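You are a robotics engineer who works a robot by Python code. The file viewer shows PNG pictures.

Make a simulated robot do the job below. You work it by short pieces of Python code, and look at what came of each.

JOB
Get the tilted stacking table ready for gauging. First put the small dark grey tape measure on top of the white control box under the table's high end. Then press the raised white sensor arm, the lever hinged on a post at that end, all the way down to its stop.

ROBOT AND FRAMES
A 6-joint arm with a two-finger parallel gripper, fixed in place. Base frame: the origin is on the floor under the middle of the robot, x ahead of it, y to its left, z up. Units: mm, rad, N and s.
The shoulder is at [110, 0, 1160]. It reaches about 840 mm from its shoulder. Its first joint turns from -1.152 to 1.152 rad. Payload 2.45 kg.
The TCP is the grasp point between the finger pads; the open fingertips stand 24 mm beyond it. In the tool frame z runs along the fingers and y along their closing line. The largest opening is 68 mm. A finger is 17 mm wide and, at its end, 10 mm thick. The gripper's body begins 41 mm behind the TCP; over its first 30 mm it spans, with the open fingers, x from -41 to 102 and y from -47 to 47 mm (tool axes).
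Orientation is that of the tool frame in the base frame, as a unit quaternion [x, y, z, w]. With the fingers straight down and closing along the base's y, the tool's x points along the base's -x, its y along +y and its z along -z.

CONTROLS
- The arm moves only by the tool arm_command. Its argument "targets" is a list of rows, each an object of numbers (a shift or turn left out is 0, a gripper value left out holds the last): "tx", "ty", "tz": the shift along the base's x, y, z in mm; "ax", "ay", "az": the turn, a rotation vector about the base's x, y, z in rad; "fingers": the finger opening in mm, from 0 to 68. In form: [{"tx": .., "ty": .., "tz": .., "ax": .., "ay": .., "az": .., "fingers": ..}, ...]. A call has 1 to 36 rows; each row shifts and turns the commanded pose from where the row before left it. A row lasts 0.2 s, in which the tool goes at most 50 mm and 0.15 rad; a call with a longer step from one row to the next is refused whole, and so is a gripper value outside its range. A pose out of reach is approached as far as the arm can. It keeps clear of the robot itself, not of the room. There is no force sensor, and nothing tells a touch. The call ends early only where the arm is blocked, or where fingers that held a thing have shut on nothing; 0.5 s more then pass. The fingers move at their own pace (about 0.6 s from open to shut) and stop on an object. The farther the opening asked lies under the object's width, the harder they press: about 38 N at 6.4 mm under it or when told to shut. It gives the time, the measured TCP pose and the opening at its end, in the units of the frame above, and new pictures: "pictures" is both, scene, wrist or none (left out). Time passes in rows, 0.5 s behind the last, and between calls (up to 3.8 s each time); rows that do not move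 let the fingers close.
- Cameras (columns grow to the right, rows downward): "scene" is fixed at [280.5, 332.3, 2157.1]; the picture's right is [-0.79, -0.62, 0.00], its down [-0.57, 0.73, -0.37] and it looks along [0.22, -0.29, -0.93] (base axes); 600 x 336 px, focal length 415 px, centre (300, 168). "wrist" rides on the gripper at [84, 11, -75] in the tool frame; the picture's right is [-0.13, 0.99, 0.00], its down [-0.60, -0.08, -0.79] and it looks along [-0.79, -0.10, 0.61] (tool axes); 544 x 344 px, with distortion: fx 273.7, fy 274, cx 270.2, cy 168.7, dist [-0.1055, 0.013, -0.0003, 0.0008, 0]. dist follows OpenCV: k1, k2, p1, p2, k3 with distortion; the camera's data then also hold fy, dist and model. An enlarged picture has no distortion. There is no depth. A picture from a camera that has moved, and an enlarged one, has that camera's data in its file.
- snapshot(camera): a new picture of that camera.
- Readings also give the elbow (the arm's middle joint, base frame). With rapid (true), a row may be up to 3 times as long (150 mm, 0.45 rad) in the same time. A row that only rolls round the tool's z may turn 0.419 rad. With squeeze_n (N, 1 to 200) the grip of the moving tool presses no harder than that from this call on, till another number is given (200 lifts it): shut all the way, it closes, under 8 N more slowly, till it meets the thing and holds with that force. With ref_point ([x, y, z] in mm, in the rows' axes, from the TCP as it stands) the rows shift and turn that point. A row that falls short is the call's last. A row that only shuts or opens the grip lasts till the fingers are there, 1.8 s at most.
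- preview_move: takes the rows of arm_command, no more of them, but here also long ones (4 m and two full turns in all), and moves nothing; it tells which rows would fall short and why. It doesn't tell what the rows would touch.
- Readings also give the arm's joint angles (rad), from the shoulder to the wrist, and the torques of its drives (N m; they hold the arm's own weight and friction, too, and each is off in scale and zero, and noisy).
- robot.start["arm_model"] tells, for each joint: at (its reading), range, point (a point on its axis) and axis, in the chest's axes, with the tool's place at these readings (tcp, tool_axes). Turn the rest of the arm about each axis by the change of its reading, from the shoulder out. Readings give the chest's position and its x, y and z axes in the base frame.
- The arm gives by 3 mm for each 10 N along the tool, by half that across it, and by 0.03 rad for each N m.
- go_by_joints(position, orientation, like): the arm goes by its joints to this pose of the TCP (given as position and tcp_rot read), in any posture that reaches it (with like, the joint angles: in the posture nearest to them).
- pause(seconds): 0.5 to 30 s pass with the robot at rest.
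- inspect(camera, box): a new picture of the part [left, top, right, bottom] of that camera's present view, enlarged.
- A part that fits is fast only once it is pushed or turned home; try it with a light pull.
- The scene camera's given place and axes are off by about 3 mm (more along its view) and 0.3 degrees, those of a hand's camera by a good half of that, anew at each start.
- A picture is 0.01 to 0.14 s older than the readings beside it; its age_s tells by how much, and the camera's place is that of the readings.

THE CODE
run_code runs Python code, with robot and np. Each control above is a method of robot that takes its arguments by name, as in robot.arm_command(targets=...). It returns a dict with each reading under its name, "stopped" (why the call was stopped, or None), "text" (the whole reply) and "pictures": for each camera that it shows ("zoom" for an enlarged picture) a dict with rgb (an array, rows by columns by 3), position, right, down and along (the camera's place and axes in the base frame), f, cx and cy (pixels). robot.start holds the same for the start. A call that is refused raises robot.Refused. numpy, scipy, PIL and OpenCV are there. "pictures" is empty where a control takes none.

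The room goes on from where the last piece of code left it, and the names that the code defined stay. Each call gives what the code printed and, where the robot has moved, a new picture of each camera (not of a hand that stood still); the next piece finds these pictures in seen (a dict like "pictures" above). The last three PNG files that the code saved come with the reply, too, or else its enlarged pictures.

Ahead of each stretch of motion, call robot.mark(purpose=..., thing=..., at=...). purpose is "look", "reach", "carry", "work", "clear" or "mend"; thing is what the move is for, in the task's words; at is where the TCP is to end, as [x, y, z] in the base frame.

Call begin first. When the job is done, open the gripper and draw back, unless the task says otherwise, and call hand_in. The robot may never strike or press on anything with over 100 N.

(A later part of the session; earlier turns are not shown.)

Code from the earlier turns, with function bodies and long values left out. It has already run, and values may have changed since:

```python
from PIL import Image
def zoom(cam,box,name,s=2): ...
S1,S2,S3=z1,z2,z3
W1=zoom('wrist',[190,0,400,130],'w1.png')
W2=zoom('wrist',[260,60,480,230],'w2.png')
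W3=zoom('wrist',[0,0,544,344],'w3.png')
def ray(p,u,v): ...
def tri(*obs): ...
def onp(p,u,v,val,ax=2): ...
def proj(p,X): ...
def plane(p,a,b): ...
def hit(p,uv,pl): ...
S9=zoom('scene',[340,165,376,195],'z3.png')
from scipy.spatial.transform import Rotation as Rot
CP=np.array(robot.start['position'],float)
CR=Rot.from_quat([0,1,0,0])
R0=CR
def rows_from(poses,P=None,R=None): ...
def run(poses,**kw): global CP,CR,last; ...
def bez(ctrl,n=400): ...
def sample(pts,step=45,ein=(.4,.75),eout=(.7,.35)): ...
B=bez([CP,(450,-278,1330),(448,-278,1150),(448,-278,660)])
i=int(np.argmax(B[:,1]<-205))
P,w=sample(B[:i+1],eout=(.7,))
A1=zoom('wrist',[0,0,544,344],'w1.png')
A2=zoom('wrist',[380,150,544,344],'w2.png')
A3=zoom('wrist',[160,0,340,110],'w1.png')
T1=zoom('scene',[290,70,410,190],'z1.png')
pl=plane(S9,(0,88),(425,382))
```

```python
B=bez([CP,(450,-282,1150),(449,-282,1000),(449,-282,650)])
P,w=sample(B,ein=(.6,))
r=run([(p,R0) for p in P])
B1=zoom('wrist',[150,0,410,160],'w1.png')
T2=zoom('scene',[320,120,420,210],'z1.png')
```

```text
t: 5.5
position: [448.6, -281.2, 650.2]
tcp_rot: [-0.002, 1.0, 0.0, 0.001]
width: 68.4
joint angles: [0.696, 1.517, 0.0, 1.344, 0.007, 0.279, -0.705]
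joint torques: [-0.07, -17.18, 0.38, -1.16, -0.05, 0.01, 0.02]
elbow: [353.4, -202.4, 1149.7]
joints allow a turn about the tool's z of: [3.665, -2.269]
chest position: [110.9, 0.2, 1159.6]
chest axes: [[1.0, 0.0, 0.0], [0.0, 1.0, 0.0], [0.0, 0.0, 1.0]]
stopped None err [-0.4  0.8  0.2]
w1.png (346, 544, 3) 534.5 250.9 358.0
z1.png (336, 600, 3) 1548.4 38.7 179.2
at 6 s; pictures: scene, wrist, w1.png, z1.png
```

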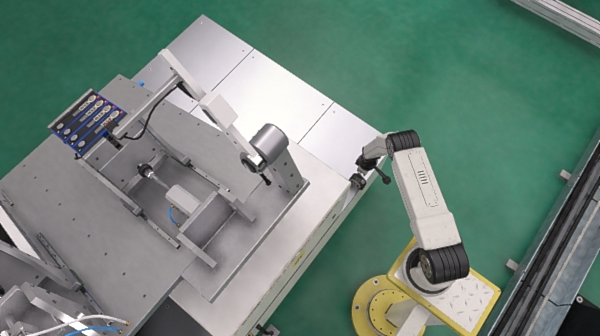

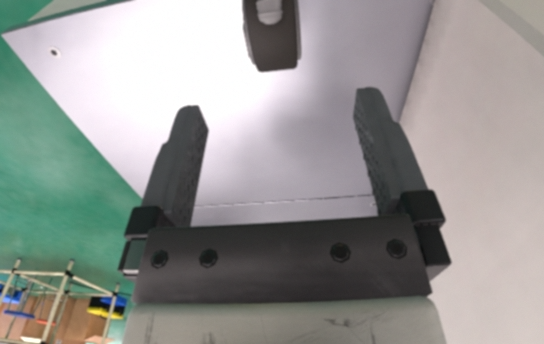

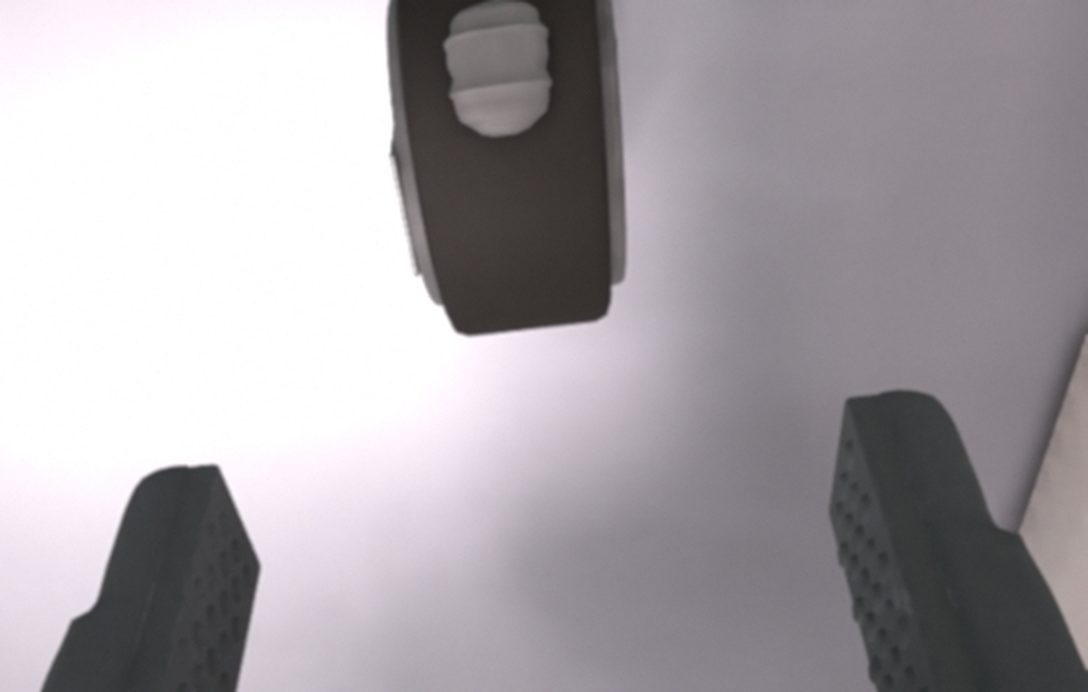

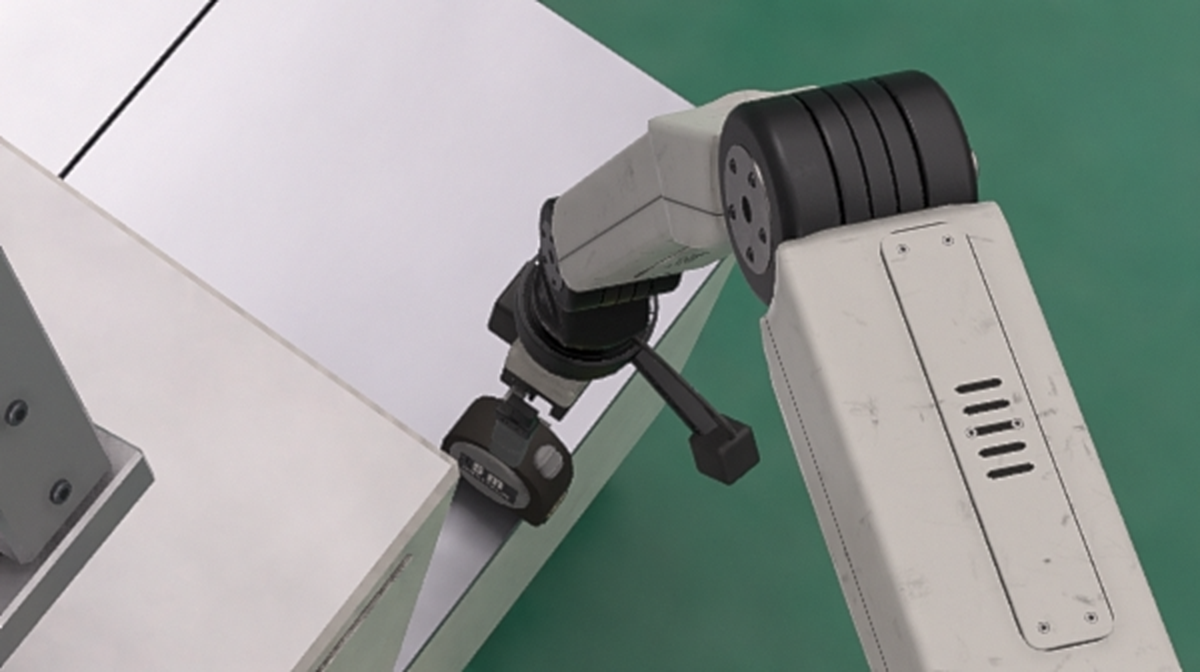

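```python
WB=seen['wrist']
print('button',tri((B1,497,58),(S9,718,376)))
print('deck screw',tri((WB,54,52.5),(T1,793,425)),'corner',tri((WB,2,35),(T1,853,408)))
for z in (550,560,570): print(z,onp(B1,465,335,z),onp(B1,603,320,z),onp(B1,393,100,z-12),onp(B1,620,90,z-12),onp(B1,435,300,z-12),onp(B1,625,280,z-12))
print('finger in scene',proj(T2,np.array(r['position'])+[0,44,-24]))
B2=zoom('wrist',[180,170,400,240],'w2.png')
B3=zoom('wrist',[0,0,130,90],'w3.png')
for y in (-255,-262,-268): print(y,'disc',onp(S9,541,420,y,1),'foot',onp(S9,680,573,y,1),onp(S9,390,336,y,1))
```

```text
button (array([ 428.7, -279.4,  547.6]), [2.8, 2.8])
deck screw (array([ 455.6, -491.5,  494.3]), [1.8, 1.8]) corner (array([ 427.9, -534.6,  491.3]), [2.7, 2.7])
550 [ 475.3 -293.   550. ] [ 475.5 -267.7  550. ] [ 438.7 -299.5  538. ] [ 441.9 -262.4  538. ] [ 474.8 -298.9  538. ] [ 475.3 -262.8  538. ]
560 [ 468.9 -291.8  560. ] [ 469.1 -267.9  560. ] [ 434.7 -298.   548. ] [ 437.7 -262.9  548. ] [ 468.9 -297.5  548. ] [ 469.4 -263.3  548. ]
570 [ 462.6 -290.6  570. ] [ 462.7 -268.2  570. ] [ 430.7 -296.6  558. ] [ 433.5 -263.5  558. ] [ 462.9 -296.1  558. ] [ 463.4 -263.8  558. ]
finger in scene [493.2 444.2]
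w2.png (346, 544, 3) 658.9 221.6 82.7
w3.png (346, 544, 3) 805.1 957.3 585.9
-255 disc [ 448.6 -255.   534.8] foot [ 413.3 -255.   510.6] [ 481.5 -255.   524.3]
-262 disc [ 450.6 -262.   515.4] foot [ 414.9 -262.   491. ] [ 483.9 -262.   504.9]
-268 disc [ 452.3 -268.   498.8] foot [ 416.2 -268.   474.2] [ 485.9 -268.   488.2]
at 6 s; pictures: w2.png, w3.png
```

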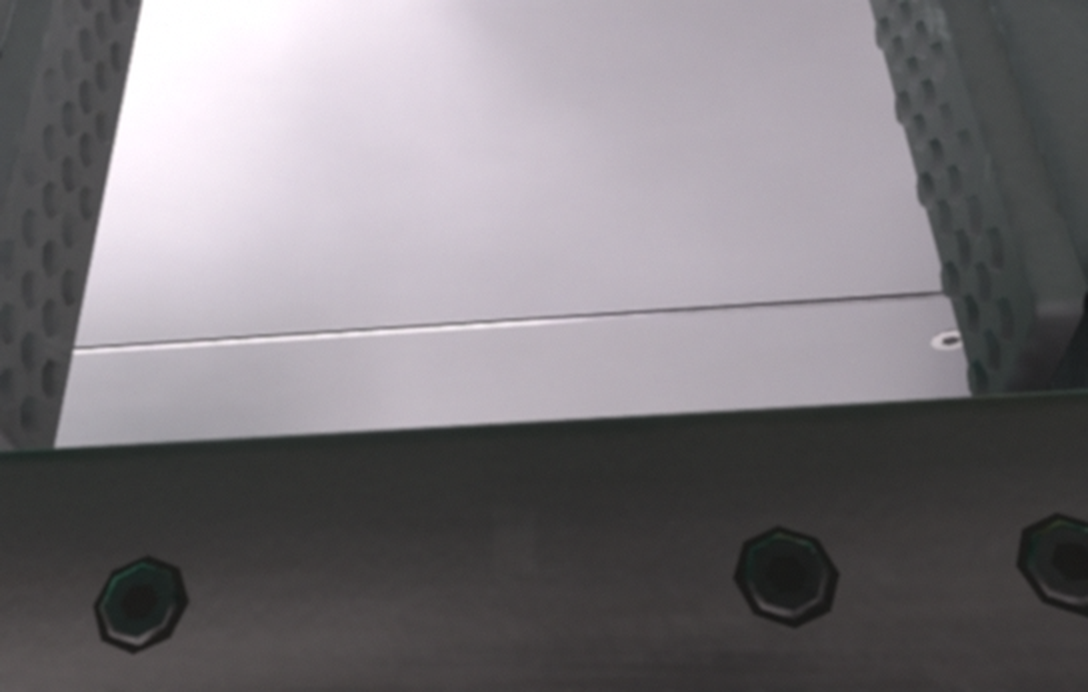

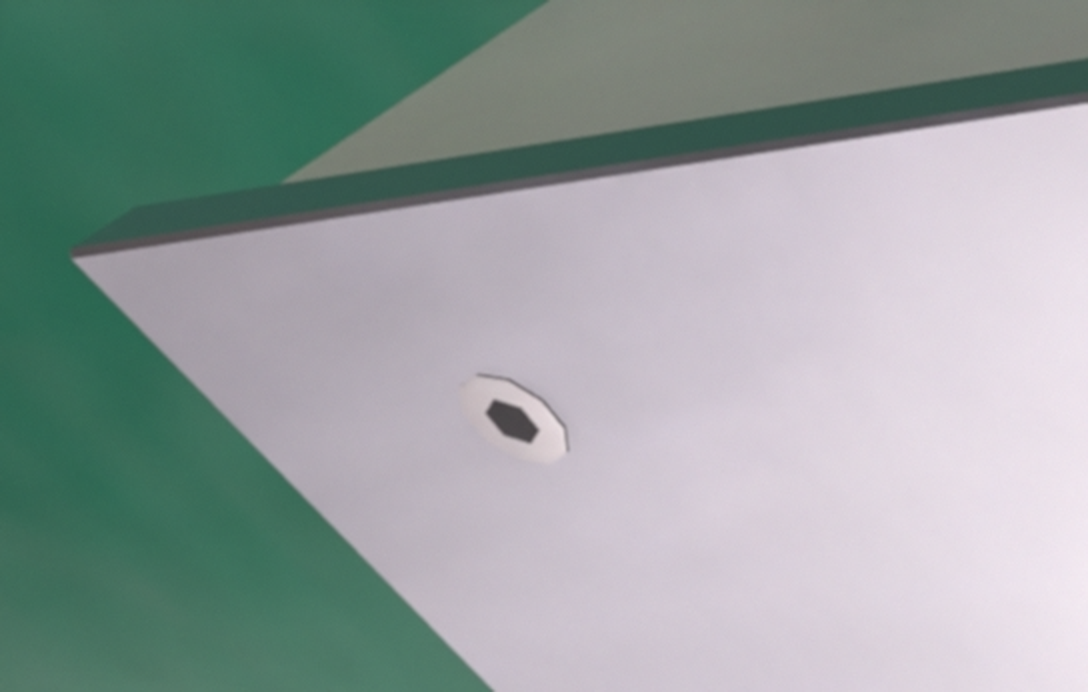

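```python
print(tri((B2,950,341),(A3,866,264)), tri((B3,512,421),(T1,793,425)))
G=np.array([451,-281,533.])
robot.mark(purpose='reach',thing='tape measure',at=G.tolist())
P,w=sample(bez([CP,G]),step=35,ein=(.7,),eout=(.6,.3))
r=run([(p,R0) for p in P]+[(G,R0,0)],squeeze_n=30)
C1=zoom('wrist',[120,0,440,230],'w1.png')
T3=zoom('scene',[330,150,400,205],'z1.png')
```

```text
(array([ 803.6, -142.6,  484.3]), [0.6, 0.6]) (array([ 455.5, -491.4,  494.6]), [1.7, 1.7])
t: 8.2
position: [450.1, -281.1, 532.9]
tcp_rot: [-0.001, 1.0, -0.001, 0.0]
width: 32.0
joint angles: [0.691, 1.948, 0.0, 0.806, 0.002, 0.387, -0.695]
joint torques: [-0.18, -15.79, 0.33, -1.51, -0.09, -0.06, 0.05]
elbow: [327.4, -181.2, 1017.0]
joints allow a turn about the tool's z of: [3.665, -2.269]
chest position: [110.9, 0.2, 1159.6]
chest axes: [[1.0, 0.0, 0.0], [0.0, 1.0, 0.0], [0.0, 0.0, 1.0]]
stopped None err [-0.9 -0.1 -0.1]
w1.png (346, 544, 3) 381.4 256.5 256.0
z1.png (336, 600, 3) 2533.7 -97.1 110.0
at 8 s; pictures: scene, wrist, w1.png, z1.png
```

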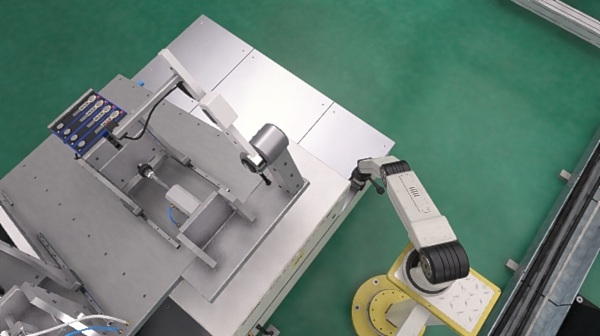

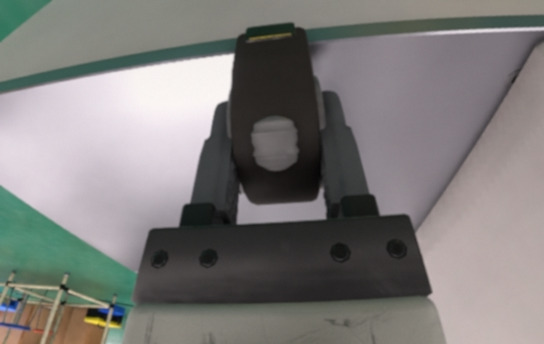

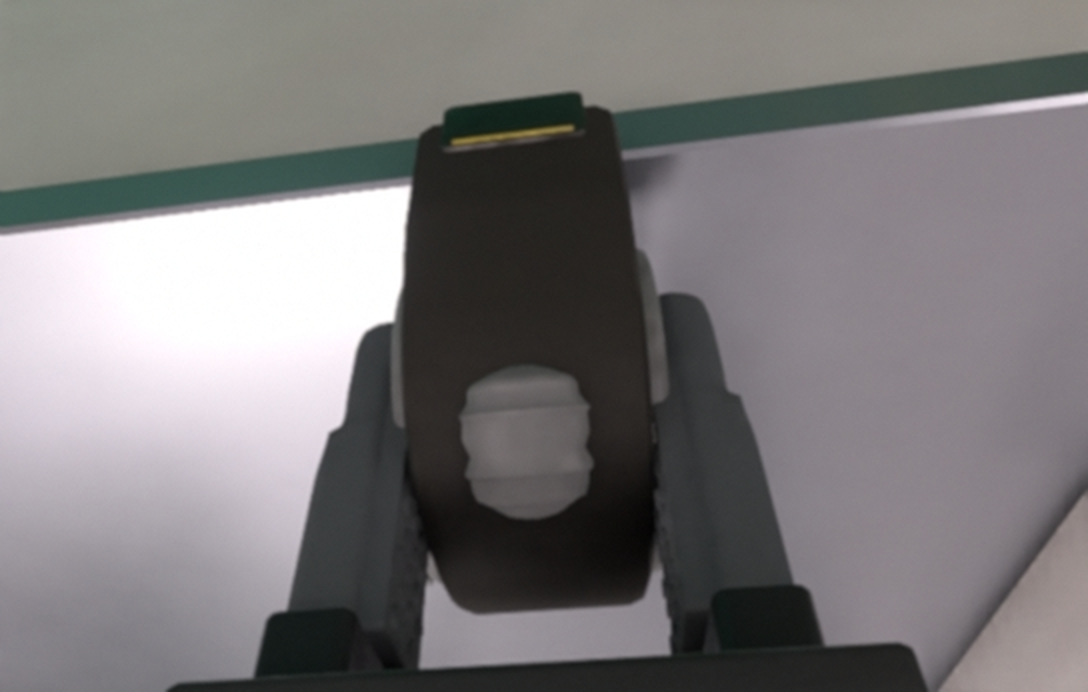

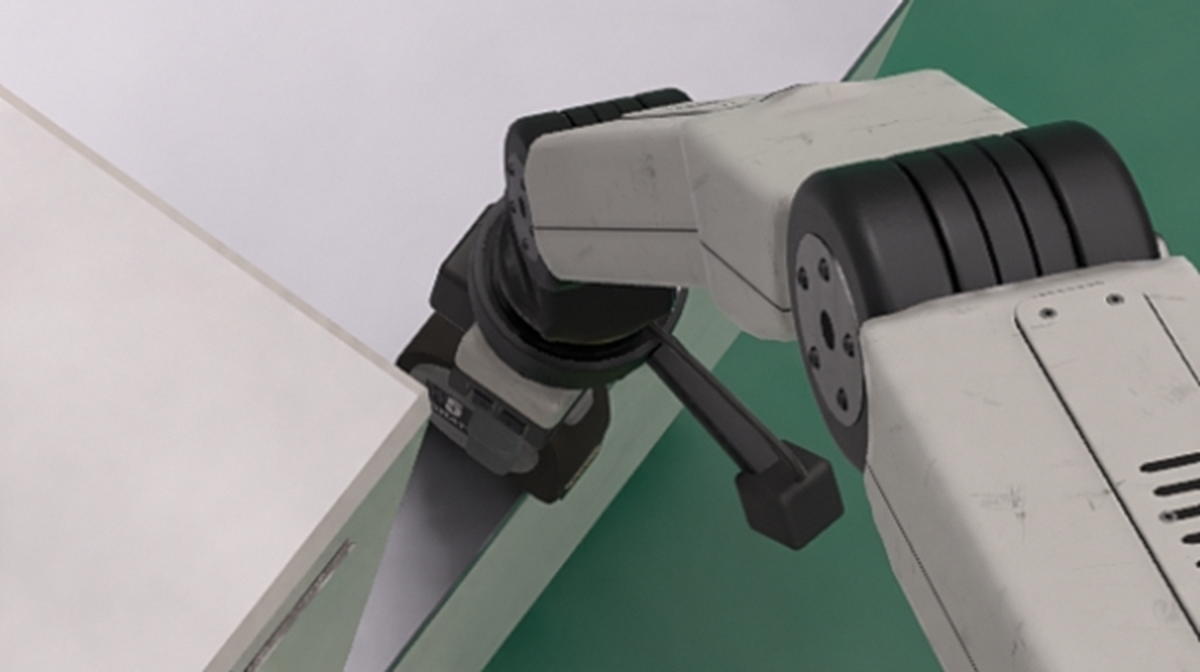

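```python
pl=plane(B3,(74,260),(1087,104))
print('deck front edge',hit(C1,(0,235),pl),hit(C1,(410,186),pl),hit(C1,(1087,105),pl))
print('button',tri((B1,498,60),(C1,526,443)))
B=bez([CP,(451,-283,850),(452,-300,985),(490,-80,985),(490,-78,895)])
print(B[::25])
P,w=sample(B,ein=(.3,.7),eout=(.7,.4))
print(robot.preview_move(targets=rows_from([(p,R0) for p in P]))['text'])
assert B[B[:,1]>-200][:,2].min()>890
robot.mark(purpose='carry',thing='tape measure',at=[490,-78,862])
r=run([(p,R0) for p in P])
D1=zoom('wrist',[0,0,544,344],'w1.png')
T4=zoom('scene',[290,130,400,225],'z1.png')
```

```text
deck front edge [ 434.1 -378.8  477.2] [ 433.5 -298.4  479. ] [ 432.8 -186.6  481.4]
button (array([ 432.6, -279.7,  544.4]), [1.5, 1.5])
[[ 451.  -281.   533. ]
 [ 451.1 -281.6  608.2]
 [ 451.4 -281.6  675.1]
 [ 452.  -279.9  734. ]
 [ 453.2 -275.6  785.2]
 [ 454.9 -268.2  828.8]
 [ 457.3 -257.3  865.3]
 [ 460.2 -242.9  894.9]
 [ 463.6 -225.3  917.8]
 [ 467.5 -204.9  934.3]
 [ 471.7 -182.4  944.7]
 [ 475.9 -158.8  949.3]
 [ 480.1 -135.4  948.3]
 [ 483.9 -113.7  942. ]
 [ 487.1  -95.5  930.7]
 [ 489.2  -82.8  914.7]]
every row is in reach
t: 11.8
position: [489.3, -77.9, 894.7]
tcp_rot: [-0.001, 1.0, 0.0, 0.0]
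width: 32.0
joint angles: [0.202, 0.723, 0.0, 2.033, 0.005, 0.387, -0.208]
joint torques: [0.09, -15.42, 0.37, -1.96, 0.0, 0.01, -0.04]
elbow: [336.5, -45.8, 1379.8]
joints allow a turn about the tool's z of: [3.142, -2.793]
chest position: [110.9, 0.2, 1159.6]
chest axes: [[1.0, 0.0, 0.0], [0.0, 1.0, 0.0], [0.0, 0.0, 1.0]]
stopped None err [-0.7  0.1 -0.3]
w1.png (346, 544, 3) 230.5 271.0 168.8
z1.png (336, 600, 3) 1466.9 140.8 134.4
at 12 s; pictures: scene, wrist, w1.png, z1.png
```

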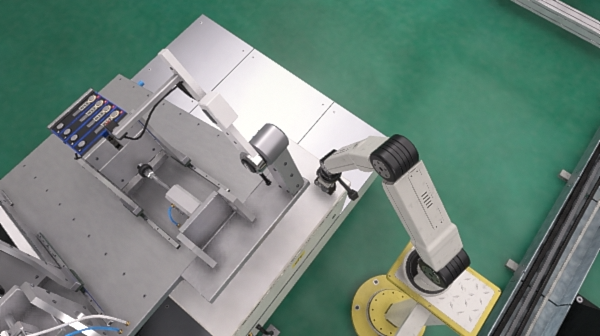

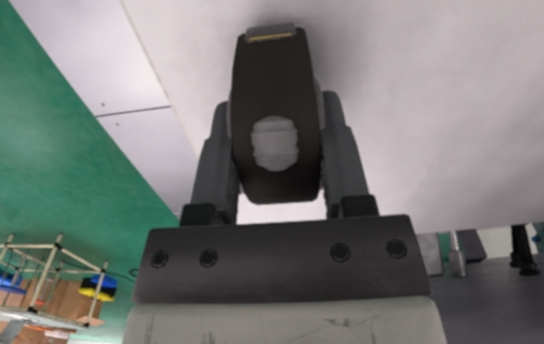

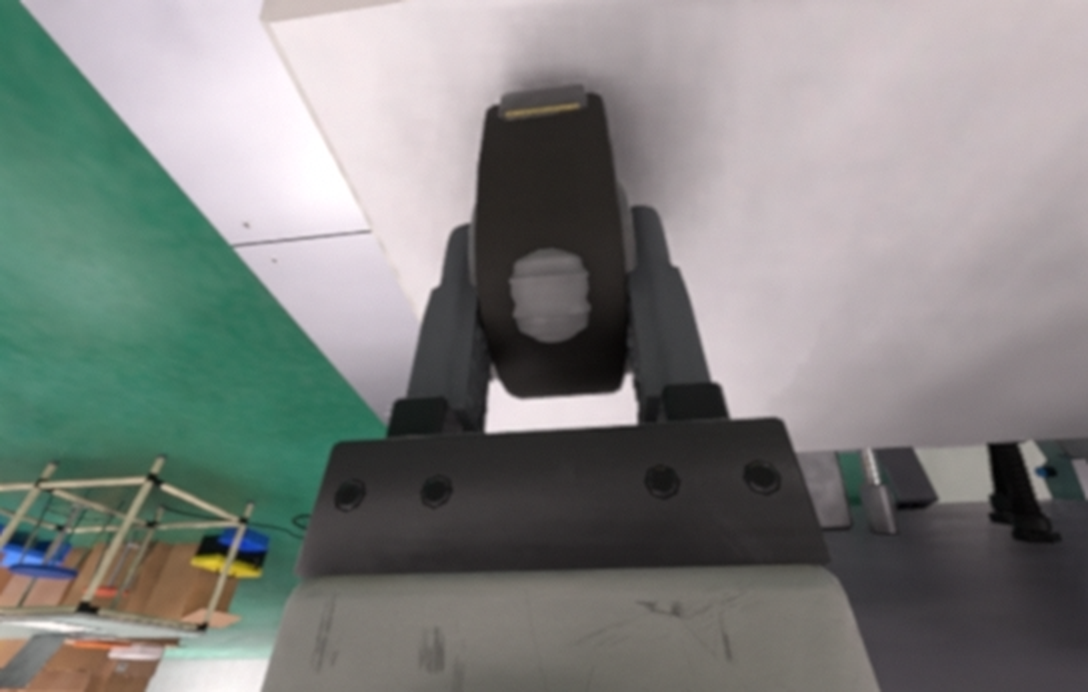

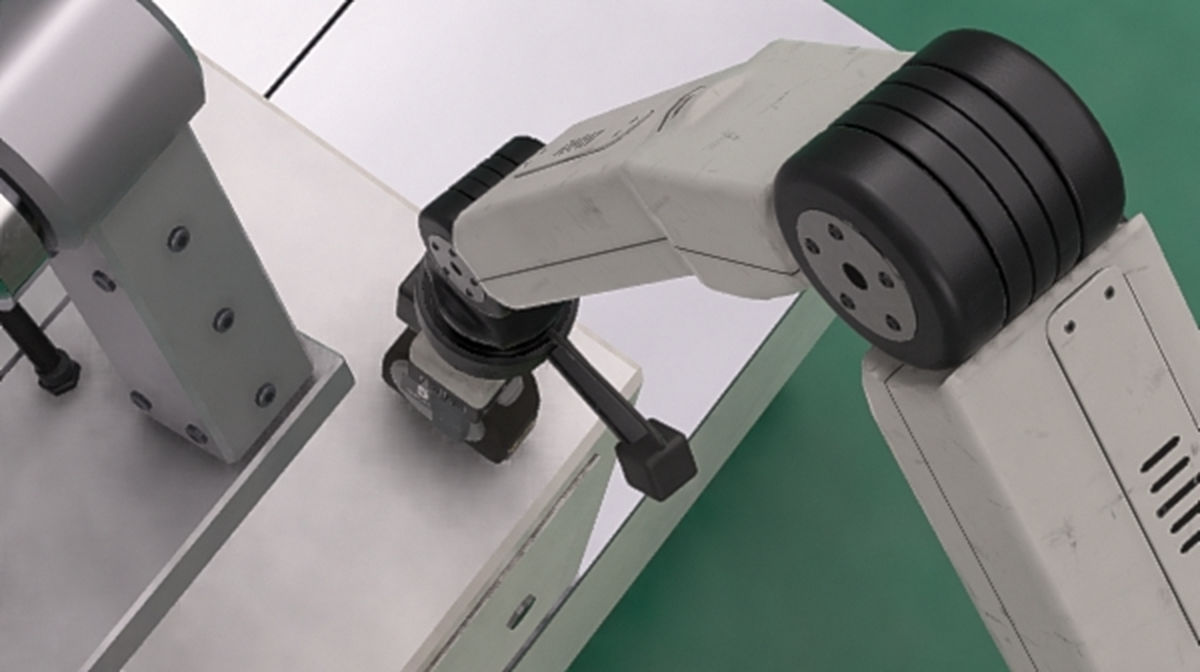

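```python
D2=zoom('wrist',[80,80,190,150],'w1.png')
try:
    D3=zoom('wrist',[60,0,260,120],'w2.png')
except Exception as e: print(e)
im=Image.fromarray(D1['rgb'][0:50,110:190]).resize((1280,800),Image.BICUBIC); im.save('w3.png')
```

```text
w1.png (346, 544, 3) 1212.9 902.9 424.5
w2.png (346, 544, 3) 657.4 568.5 458.8
at 12 s; pictures: w1.png, w2.png, w3.png
```

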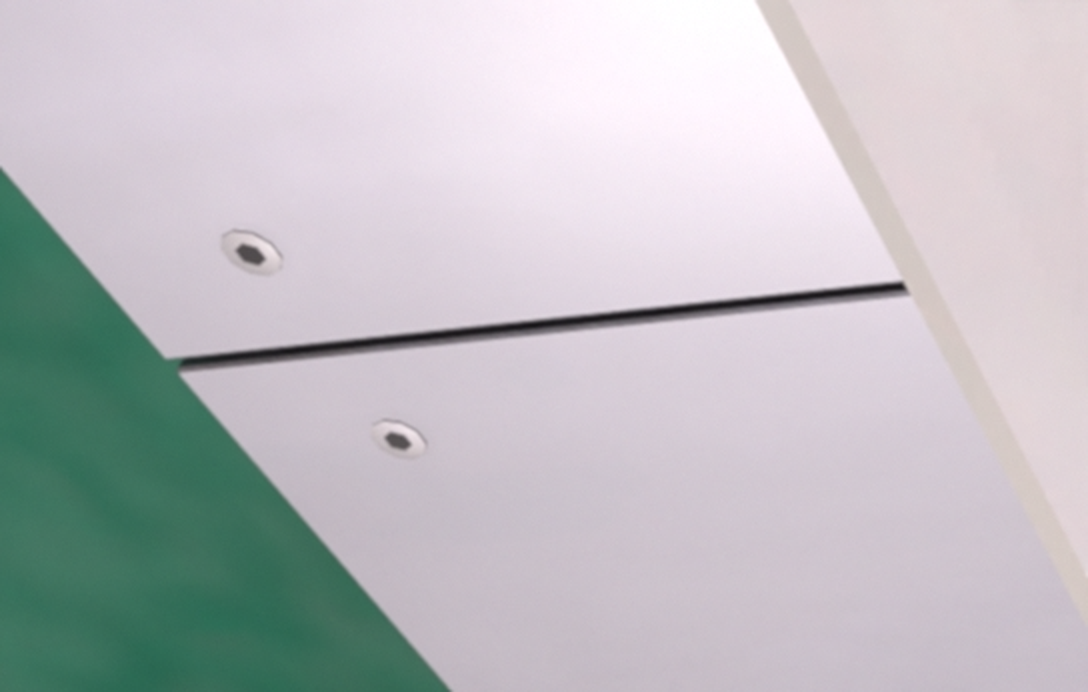

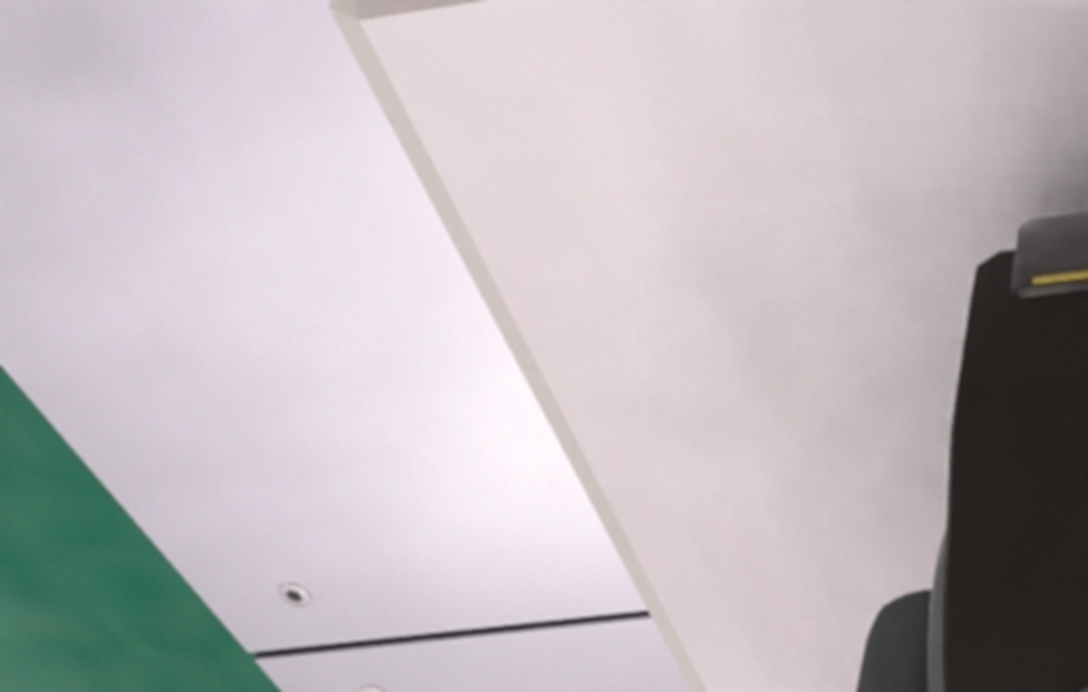

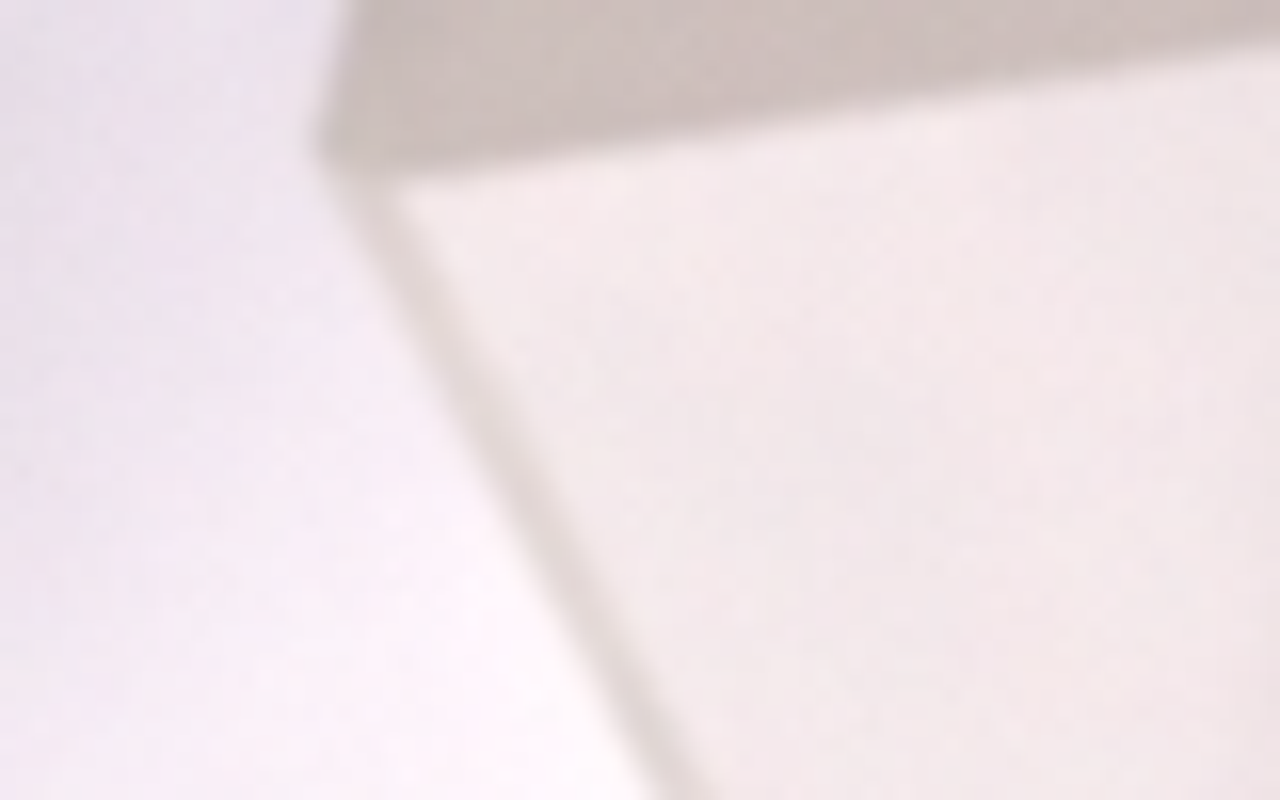

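```python
from scipy.optimize import least_squares
def corr(p,c):
    q=dict(p)
    if p['position'][2]>2000:
        R=Rot.from_rotvec(c[3:6]); q['position']=p['position']+c[:3]
    else:
        M=np.array([p['right'],p['down'],p['along']]).T
        R=Rot.from_rotvec(M@c[9:12]); q['position']=p['position']+M@c[6:9]
    for k in('right','down','along'): q[k]=R.apply(p[k])
    return q
pts={ # name:(level, init, obs)
 'd1':('d',(735,-494,490),[(T1,510,235),(A3,196,233),(W3,312,86),(D2,251,254)]),
 'd2':('d',(795,-494,490),[(T1,449,194),(A3,236,343),(W3,327,117),(D2,398,440)]),
 'd3':('d',(800,-142,490),[(B2,950,341),(A3,866,264)]),
 'd4':('d',(455,-492,490),[(B3,512,421),(T1,793,425)]),
 'd5':('d',(428,-534,490),[(B3,72,258),(T1,853,408)]),
 'd6':('d',(1548,-135,490),[(S3,545,204),(W2,136,425)]),
 'd7':('d',(1268,-135,490),[(S3,768,369),(W2,107,288),(W1,377,678)]),
 'b1':('b',(437,-142,822),[(D3,359,20),(S9,424,384)]),
 'b2':('b',(741,-142,822),[(A3,933,543),(W1,204,363)]),
 'p1':(None,(519,41,1067),[(A1,989,93),(W1,602,34),(S2,839,593)]),
 'p2':(None,(539,41,1120),[(A1,1022,176),(W1,622,211),(S2,806,533)]),
 'p3':(None,(559,41,1170),[(A1,1060,270),(W1,643,407),(S2,770,468)]),
 'tf':(None,(1500,7,677),[(S3,389,229),(W2,238,497),(A2,302,156)]),
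 'bt':(None,(430,-280,546),[(B1,498,60),(S9,718,376)]),
}
names=list(pts)
def res(x):
    c=x[:12];zd,zb=x[12:14];X=dict(zip(names,x[14:].reshape(-1,3)));o=[]
    o+=list(c[:3]/[3,3,5])+list(c[3:6]/.004)+list(c[6:9]/1.8)+list(c[9:12]/.0028)
    for n in names:
        lv,_,ob=pts[n]
        if lv: o.append((X[n][2]-(zd if lv=='d' else zb))/.3)
        for p,u,v in ob:
            q=corr(p,c);dist=np.linalg.norm(X[n]-q['position']);F=p['f']*p.get('s',1)
            sg=np.sqrt(1.5**2+(F*.6/dist)**2+(F*.0008)**2)
            o+=list((proj(q,X[n])-[u,v])/sg)
    def online(p,uv,z,a,b,sg=1.):
        Y=onp(corr(p,c),*uv,z);d=X[b]-X[a];d/=np.linalg.norm(d);o.append(np.cross(d,Y-X[a])[2]/sg)
    online(D3,(706,690),zb,'b1','b2');online(A3,(938,0),zb,'b1','b2');online(W1,(101,0),zb,'b1','b2',1.5);online(S9,(0,88),zb,'b1','b2',1.5)
    # deck front edge seen from two heights
    a=onp(corr(B3,c),1087,104,zd);b=onp(corr(C1,c),0,235,zd);o.append((a[0]-b[0])/1.)
    a=onp(corr(D1,c),900,446,zb);o.append((a[0]-X['b2'][0])/4.)
    a=onp(corr(B2,c),500,322,zd);b=onp(corr(A3,c),620,238,zd);o.append((a[0]-b[0])/2.5)
    return np.array(o)
x0=np.r_[np.zeros(12),490,822,np.ravel([pts[n][1] for n in names])]
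sol=least_squares(res,x0,x_scale='jac');cov=np.linalg.inv(sol.jac.T@sol.jac)
CAL=sol.x[:12]
print(sol.cost,len(sol.fun),CAL[:3],np.degrees(CAL[3:6]).round(2).tolist(),CAL[6:9],np.degrees(CAL[9:]).round(2).tolist())
print('deck,box',sol.x[12:14],np.sqrt(np.diag(cov))[12:14],'diff',sol.x[13]-sol.x[12],np.sqrt(cov[12,12]+cov[13,13]-2*cov[12,13]))
print(dict(zip(names,sol.x[14:].reshape(-1,3)))); print(sol.fun)
```

```text
14.311603585784313 102 [0.2 3.1 4.7] [-0.12, -0.17, 0.11] [-1.1 -0.4  0.4] [-0.01, 0.03, -0.08]
deck,box [480.7 830. ] [2.  2.3] diff 349.30136914270173 1.7825978308978734
{'d1': array([ 742.1, -501.9,  480.7]), 'd2': array([ 805.1, -502. ,  480.7]), 'd3': array([ 806.1, -142.5,  480.8]), 'd4': array([ 462.4, -504. ,  480.7]), 'd5': array([ 432.9, -546.9,  480.8]), 'd6': array([1579.3, -141. ,  480.7]), 'd7': array([1293.9, -141.2,  480.7]), 'b1': array([ 440.7, -143.6,  830. ]), 'b2': array([ 736.6, -142.1,  830. ]), 'p1': array([ 522.1,   40.8, 1064.6]), 'p2': array([ 542.1,   40.8, 1116.3]), 'p3': array([ 561.9,   40.7, 1168.2]), 'tf': array([1528.2,    4.4,  657.6]), 'bt': array([ 433.8, -282.6,  540.2])}
[ 0.1  1.   0.9 -0.5 -0.7  0.5 -0.6 -0.2  0.2 -0.1  0.2 -0.5 -0.2 -0.3
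  0.1  1.5 -0.1 -0.6 -0.2 -0.9  0.5 -0.2 -0.3  0.   1.4 -0.1 -0.2 -0.3
 -1.   0.4  0.3 -1.  -1.1  1.4  0.5  0.   0.1 -0.   0.5 -0.2  0.1  0.2
 -0.1  0.8 -0.5  0.  -0.2  0.3 -0.4  0.1  0.  -0.2  0.   0.2  0.1 -0.3
 -0.2  0.   0.   0.   0.1  0.1 -0.2  1.5 -0.1 -1.5  0.8  0.2 -0.4 -0.3
  0.3 -0.3  0.2  0.2 -0.3 -0.4  0.3 -0.3  0.4  0.1  0.1 -0.4  0.1 -0.2
  0.5  0.  -0.7 -0.1 -0.4  0.7 -0.3 -0.   0.   0.   0.  -0.5 -0.1  0.8
  0.3  1.1  1.  -0.2]
at 12 s; pictures: none, as the robot has not moved
```

```python
robot.mark(purpose='carry',thing='tape measure',at=[490,-78,880.5])
r=run([((490,-78,z),R0) for z in (890,885.5,882.5,880.5)])
E1=zoom('wrist',[120,0,440,230],'w1.png')
T5=zoom('scene',[305,160,365,205],'z1.png')
```

```text
t: 12.8
position: [489.6, -77.6, 884.6]
tcp_rot: [0.001, 1.0, -0.002, 0.0]
width: 32.0
joint angles: [0.201, 0.752, 0.0, 2.023, -0.005, 0.367, -0.197]
joint torques: [0.05, -8.19, 0.37, -1.85, -0.13, -0.81, 0.03]
elbow: [345.0, -48.3, 1371.2]
joints allow a turn about the tool's z of: [3.142, -2.793]
chest position: [110.7, 0.3, 1159.6]
chest axes: [[1.0, 0.0, 0.0002], [0.0, 1.0, -0.0001], [-0.0002, 0.0001, 1.0]]
stopped None err [-0.4  0.4  4.1]
w1.png (346, 544, 3) 381.4 256.5 256.0
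z1.png (336, 600, 3) 3096.7 38.7 59.7
at 13 s; pictures: scene, wrist, w1.png, z1.png
```

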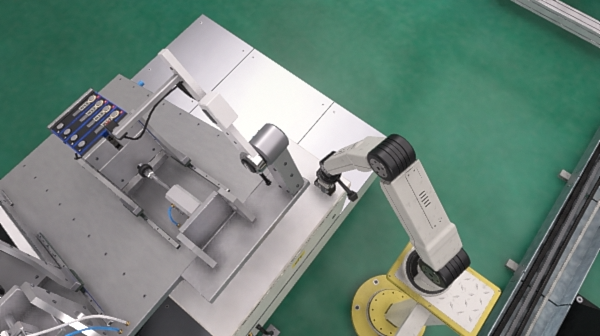

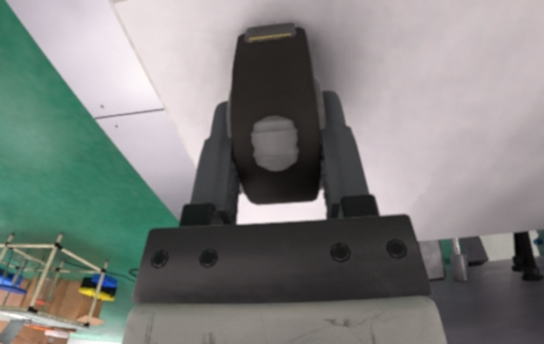

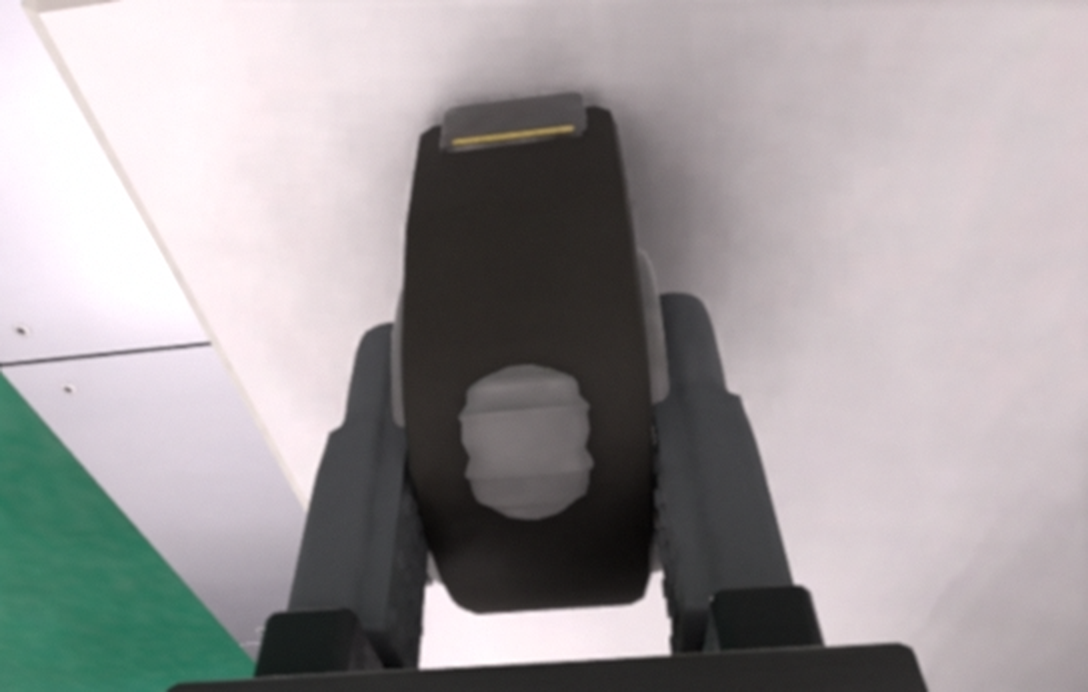

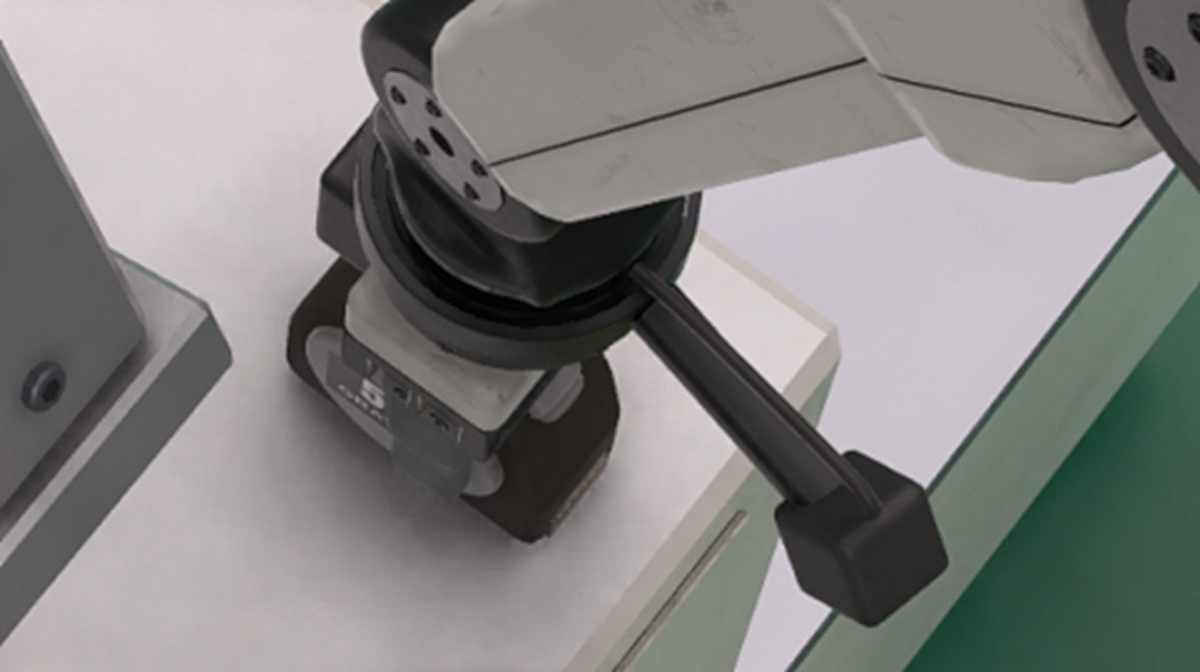

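```python
L1=zoom('scene',[225,115,295,190],'z1.png')
L2=zoom('scene',[180,75,260,145],'z2.png')
L3=zoom('scene',[140,40,220,110],'z3.png')
C=lambda p:corr(p,CAL)
pl=plane(C(S2),(475,245),(615,410))
print('lever edge',hit(C(W2),(472,455),pl),hit(C(W2),(487,622),pl))
# hub silhouettes
print('hub y0',tri((C(A2),878,216),(C(W2),205,340)))
for y in (0,5,10): print(onp(C(A2),878,216,y,1),onp(C(A2),850,100,y,1),onp(C(A2),905,335,y,1))
for y in (105,110,115,120):print('cap',onp(C(S2),562,480,y,1))
```

```text
z1.png (336, 600, 3) 1858.0 479.2 237.4
z2.png (336, 600, 3) 1990.7 684.0 446.4
z3.png (336, 600, 3) 1990.7 876.0 614.4
lever edge [ 635.6   79.6 1257.9] [ 666.7   80.3 1297.5]
hub y0 (array([ 609.7,    2.5, 1226.3]), [0.3, 0.3])
[ 606.9    0.  1227.8] [ 592.1    0.  1197.9] [ 621.8    0.  1256.7]
[ 613.     5.  1225.1] [ 597.8    5.  1194.3] [ 628.3    5.  1254.7]
[ 619.1   10.  1222.3] [ 603.6   10.  1190.8] [ 634.8   10.  1252.7]
cap [ 632.   105.  1173.5]
cap [ 624.4  110.  1195. ]
cap [ 616.8  115.  1216.4]
cap [ 609.1  120.  1237.8]
at 13 s; pictures: z1.png, z2.png, z3.png
```

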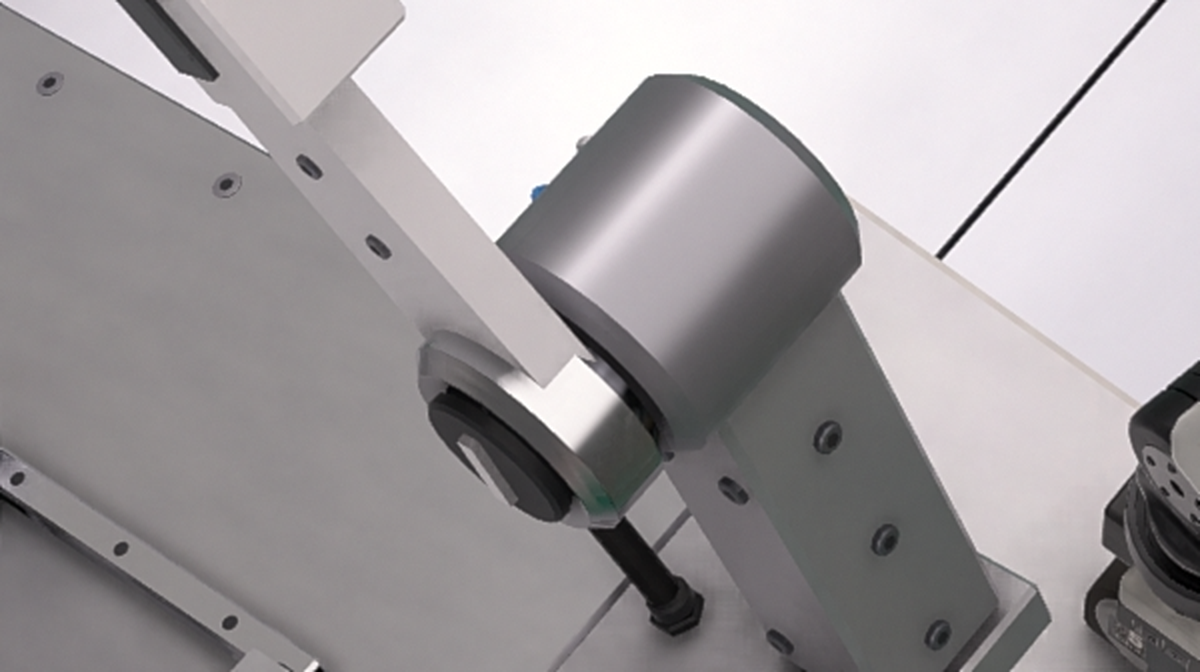

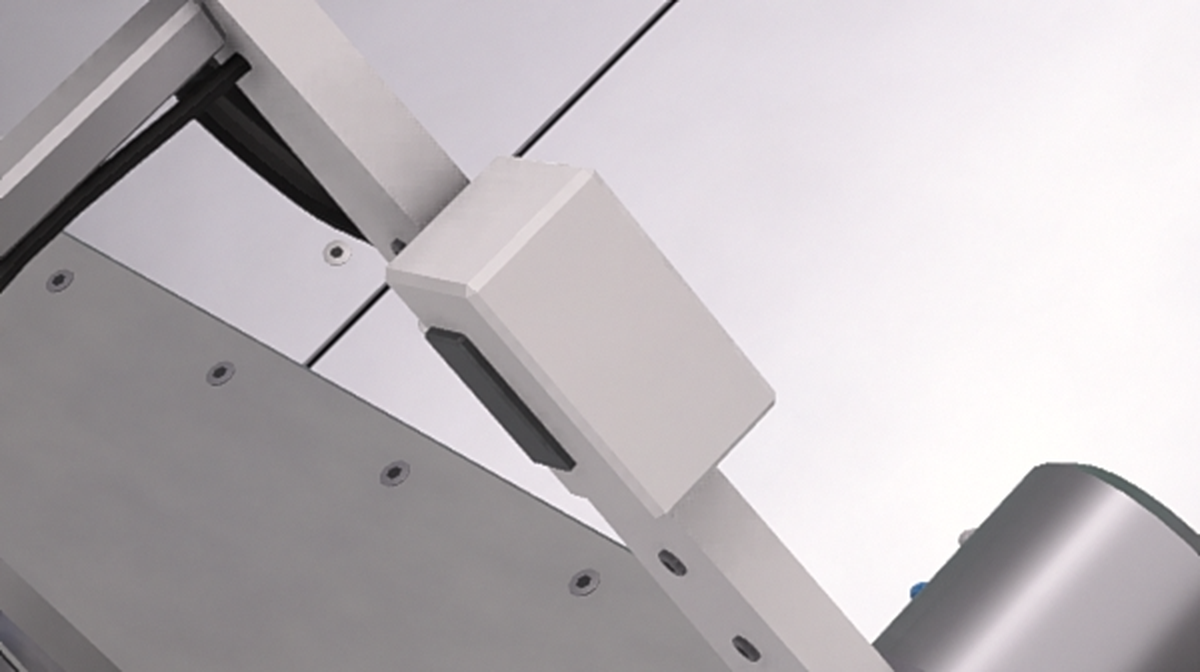

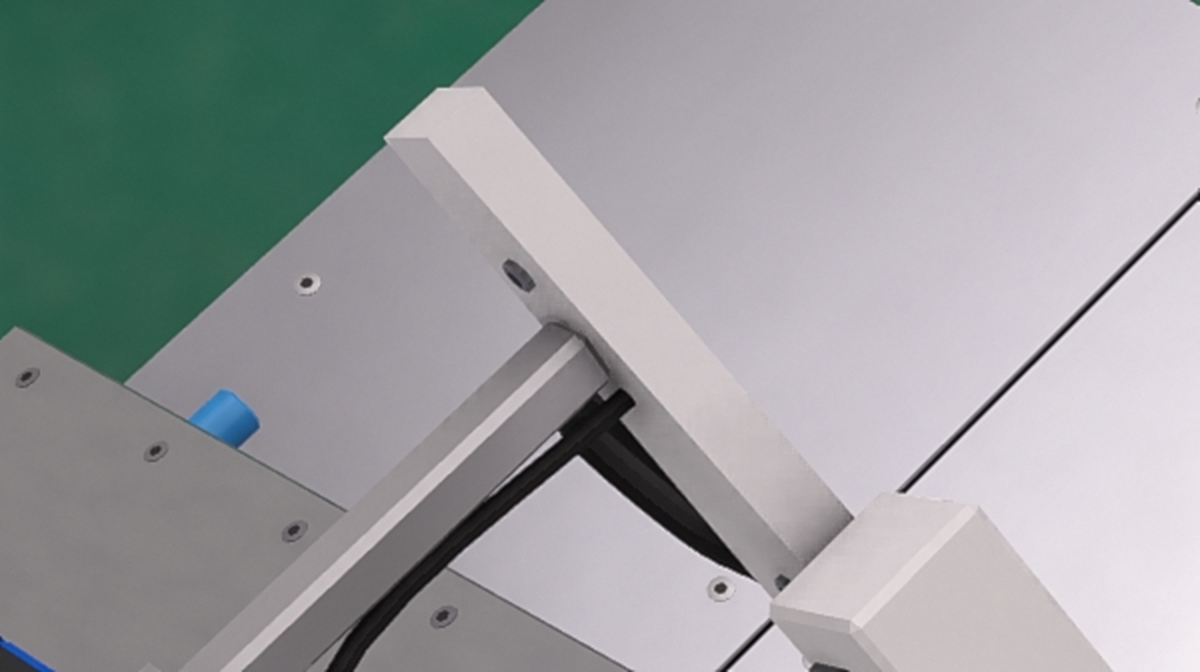

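```python
H=np.array([611,0,1226.])
def pol(X,th=None):
    d=X-H
    if th is None: return round(float(np.hypot(d[0],d[2])),1),round(float(np.degrees(np.arctan2(d[2],d[0]))),1)
    t=np.radians(th);return np.array([d[0]*np.cos(t)+d[2]*np.sin(t),X[1],-d[0]*np.sin(t)+d[2]*np.cos(t)])
for y in (98,102,106,110):
    Q=[onp(C(L1),377,246,y,1),onp(C(L1),308,166,y,1),onp(C(L3),783,583,y,1),onp(C(L3),517,274,y,1),onp(C(L3),406,138,y,1)]
    print(y,[pol(q) for q in Q],np.degrees(np.arctan2(*(Q[4]-Q[0])[[2,0]])))
y=103
a=onp(C(L3),428,139,y,1);b=onp(C(L1),544,385,y,1);th=np.degrees(np.arctan2(*(a-b)[[2,0]]));print(th,a,b,pol(a,th),pol(b,th),pol(onp(C(L3),385,138,y,1),th))
print('-y side',onp(C(L3),484,88,a[2]),onp(C(L1),577,356,b[2]))
for yy in (103,106,109):
    a1=onp(C(L2),473,292,yy,1);a2=onp(C(L2),665,513,yy,1);a3=onp(C(L2),390,268,yy,1)
    print('block',pol(a1,th),pol(a2,th),pol(a3,th),onp(C(L2),594,173,a1[2]),onp(C(L2),774,398,a2[2]))
c1=onp(C(L3),578,340,y,1);print('crossbar',pol(c1,th),onp(C(S3),365,535,c1[2]))
print(r['joint angles'])
```

```text
98 [(63.4, 28.5), (92.8, 35.7), (195.7, 43.5), (286.1, 45.8), (322.6, 47.0)] 51.44964615367256
102 [(67.0, 42.7), (97.2, 45.2), (199.8, 47.9), (289.1, 48.8), (325.2, 49.7)] 51.449646153672575
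106 [(74.3, 54.9), (104.1, 53.7), (205.0, 52.1), (292.9, 51.7), (328.5, 52.2)] 51.44964615367256
110 [(84.2, 64.5), (112.9, 60.9), (211.3, 56.0), (297.4, 54.5), (332.5, 54.7)] 51.44964615367256
46.941725718550146 [ 809.4  103.  1484.5] [ 602.6  103.  1263.2] [324.4 103.   31.5] [ 21.4 103.   31.5] [326.2 103.    6.5]
-y side [ 809.4   86.8 1484.5] [ 601.1   91.3 1263.2]
block [188.5 103.   28.9] [118.6 103.   26.4] [193.4 103.  -11.5] [ 718.    63.4 1383.5] [ 672.7   64.4 1330.6]
block [192.  106.   39.9] [123.  106.   37.4] [196.9 106.   -0. ] [ 712.4   66.9 1393.5] [ 667.7   67.9 1341.4]
block [195.4 109.   50.9] [127.3 109.   48.4] [200.3 109.   11.5] [ 706.7   70.4 1403.6] [ 662.6   71.4 1352.1]
crossbar [271.5 103.   14.4] [ 789.1  275.3 1434.3]
[0.201, 0.752, 0.0, 2.023, -0.005, 0.367, -0.197]
at 13 s; pictures: none, as the robot has not moved
```

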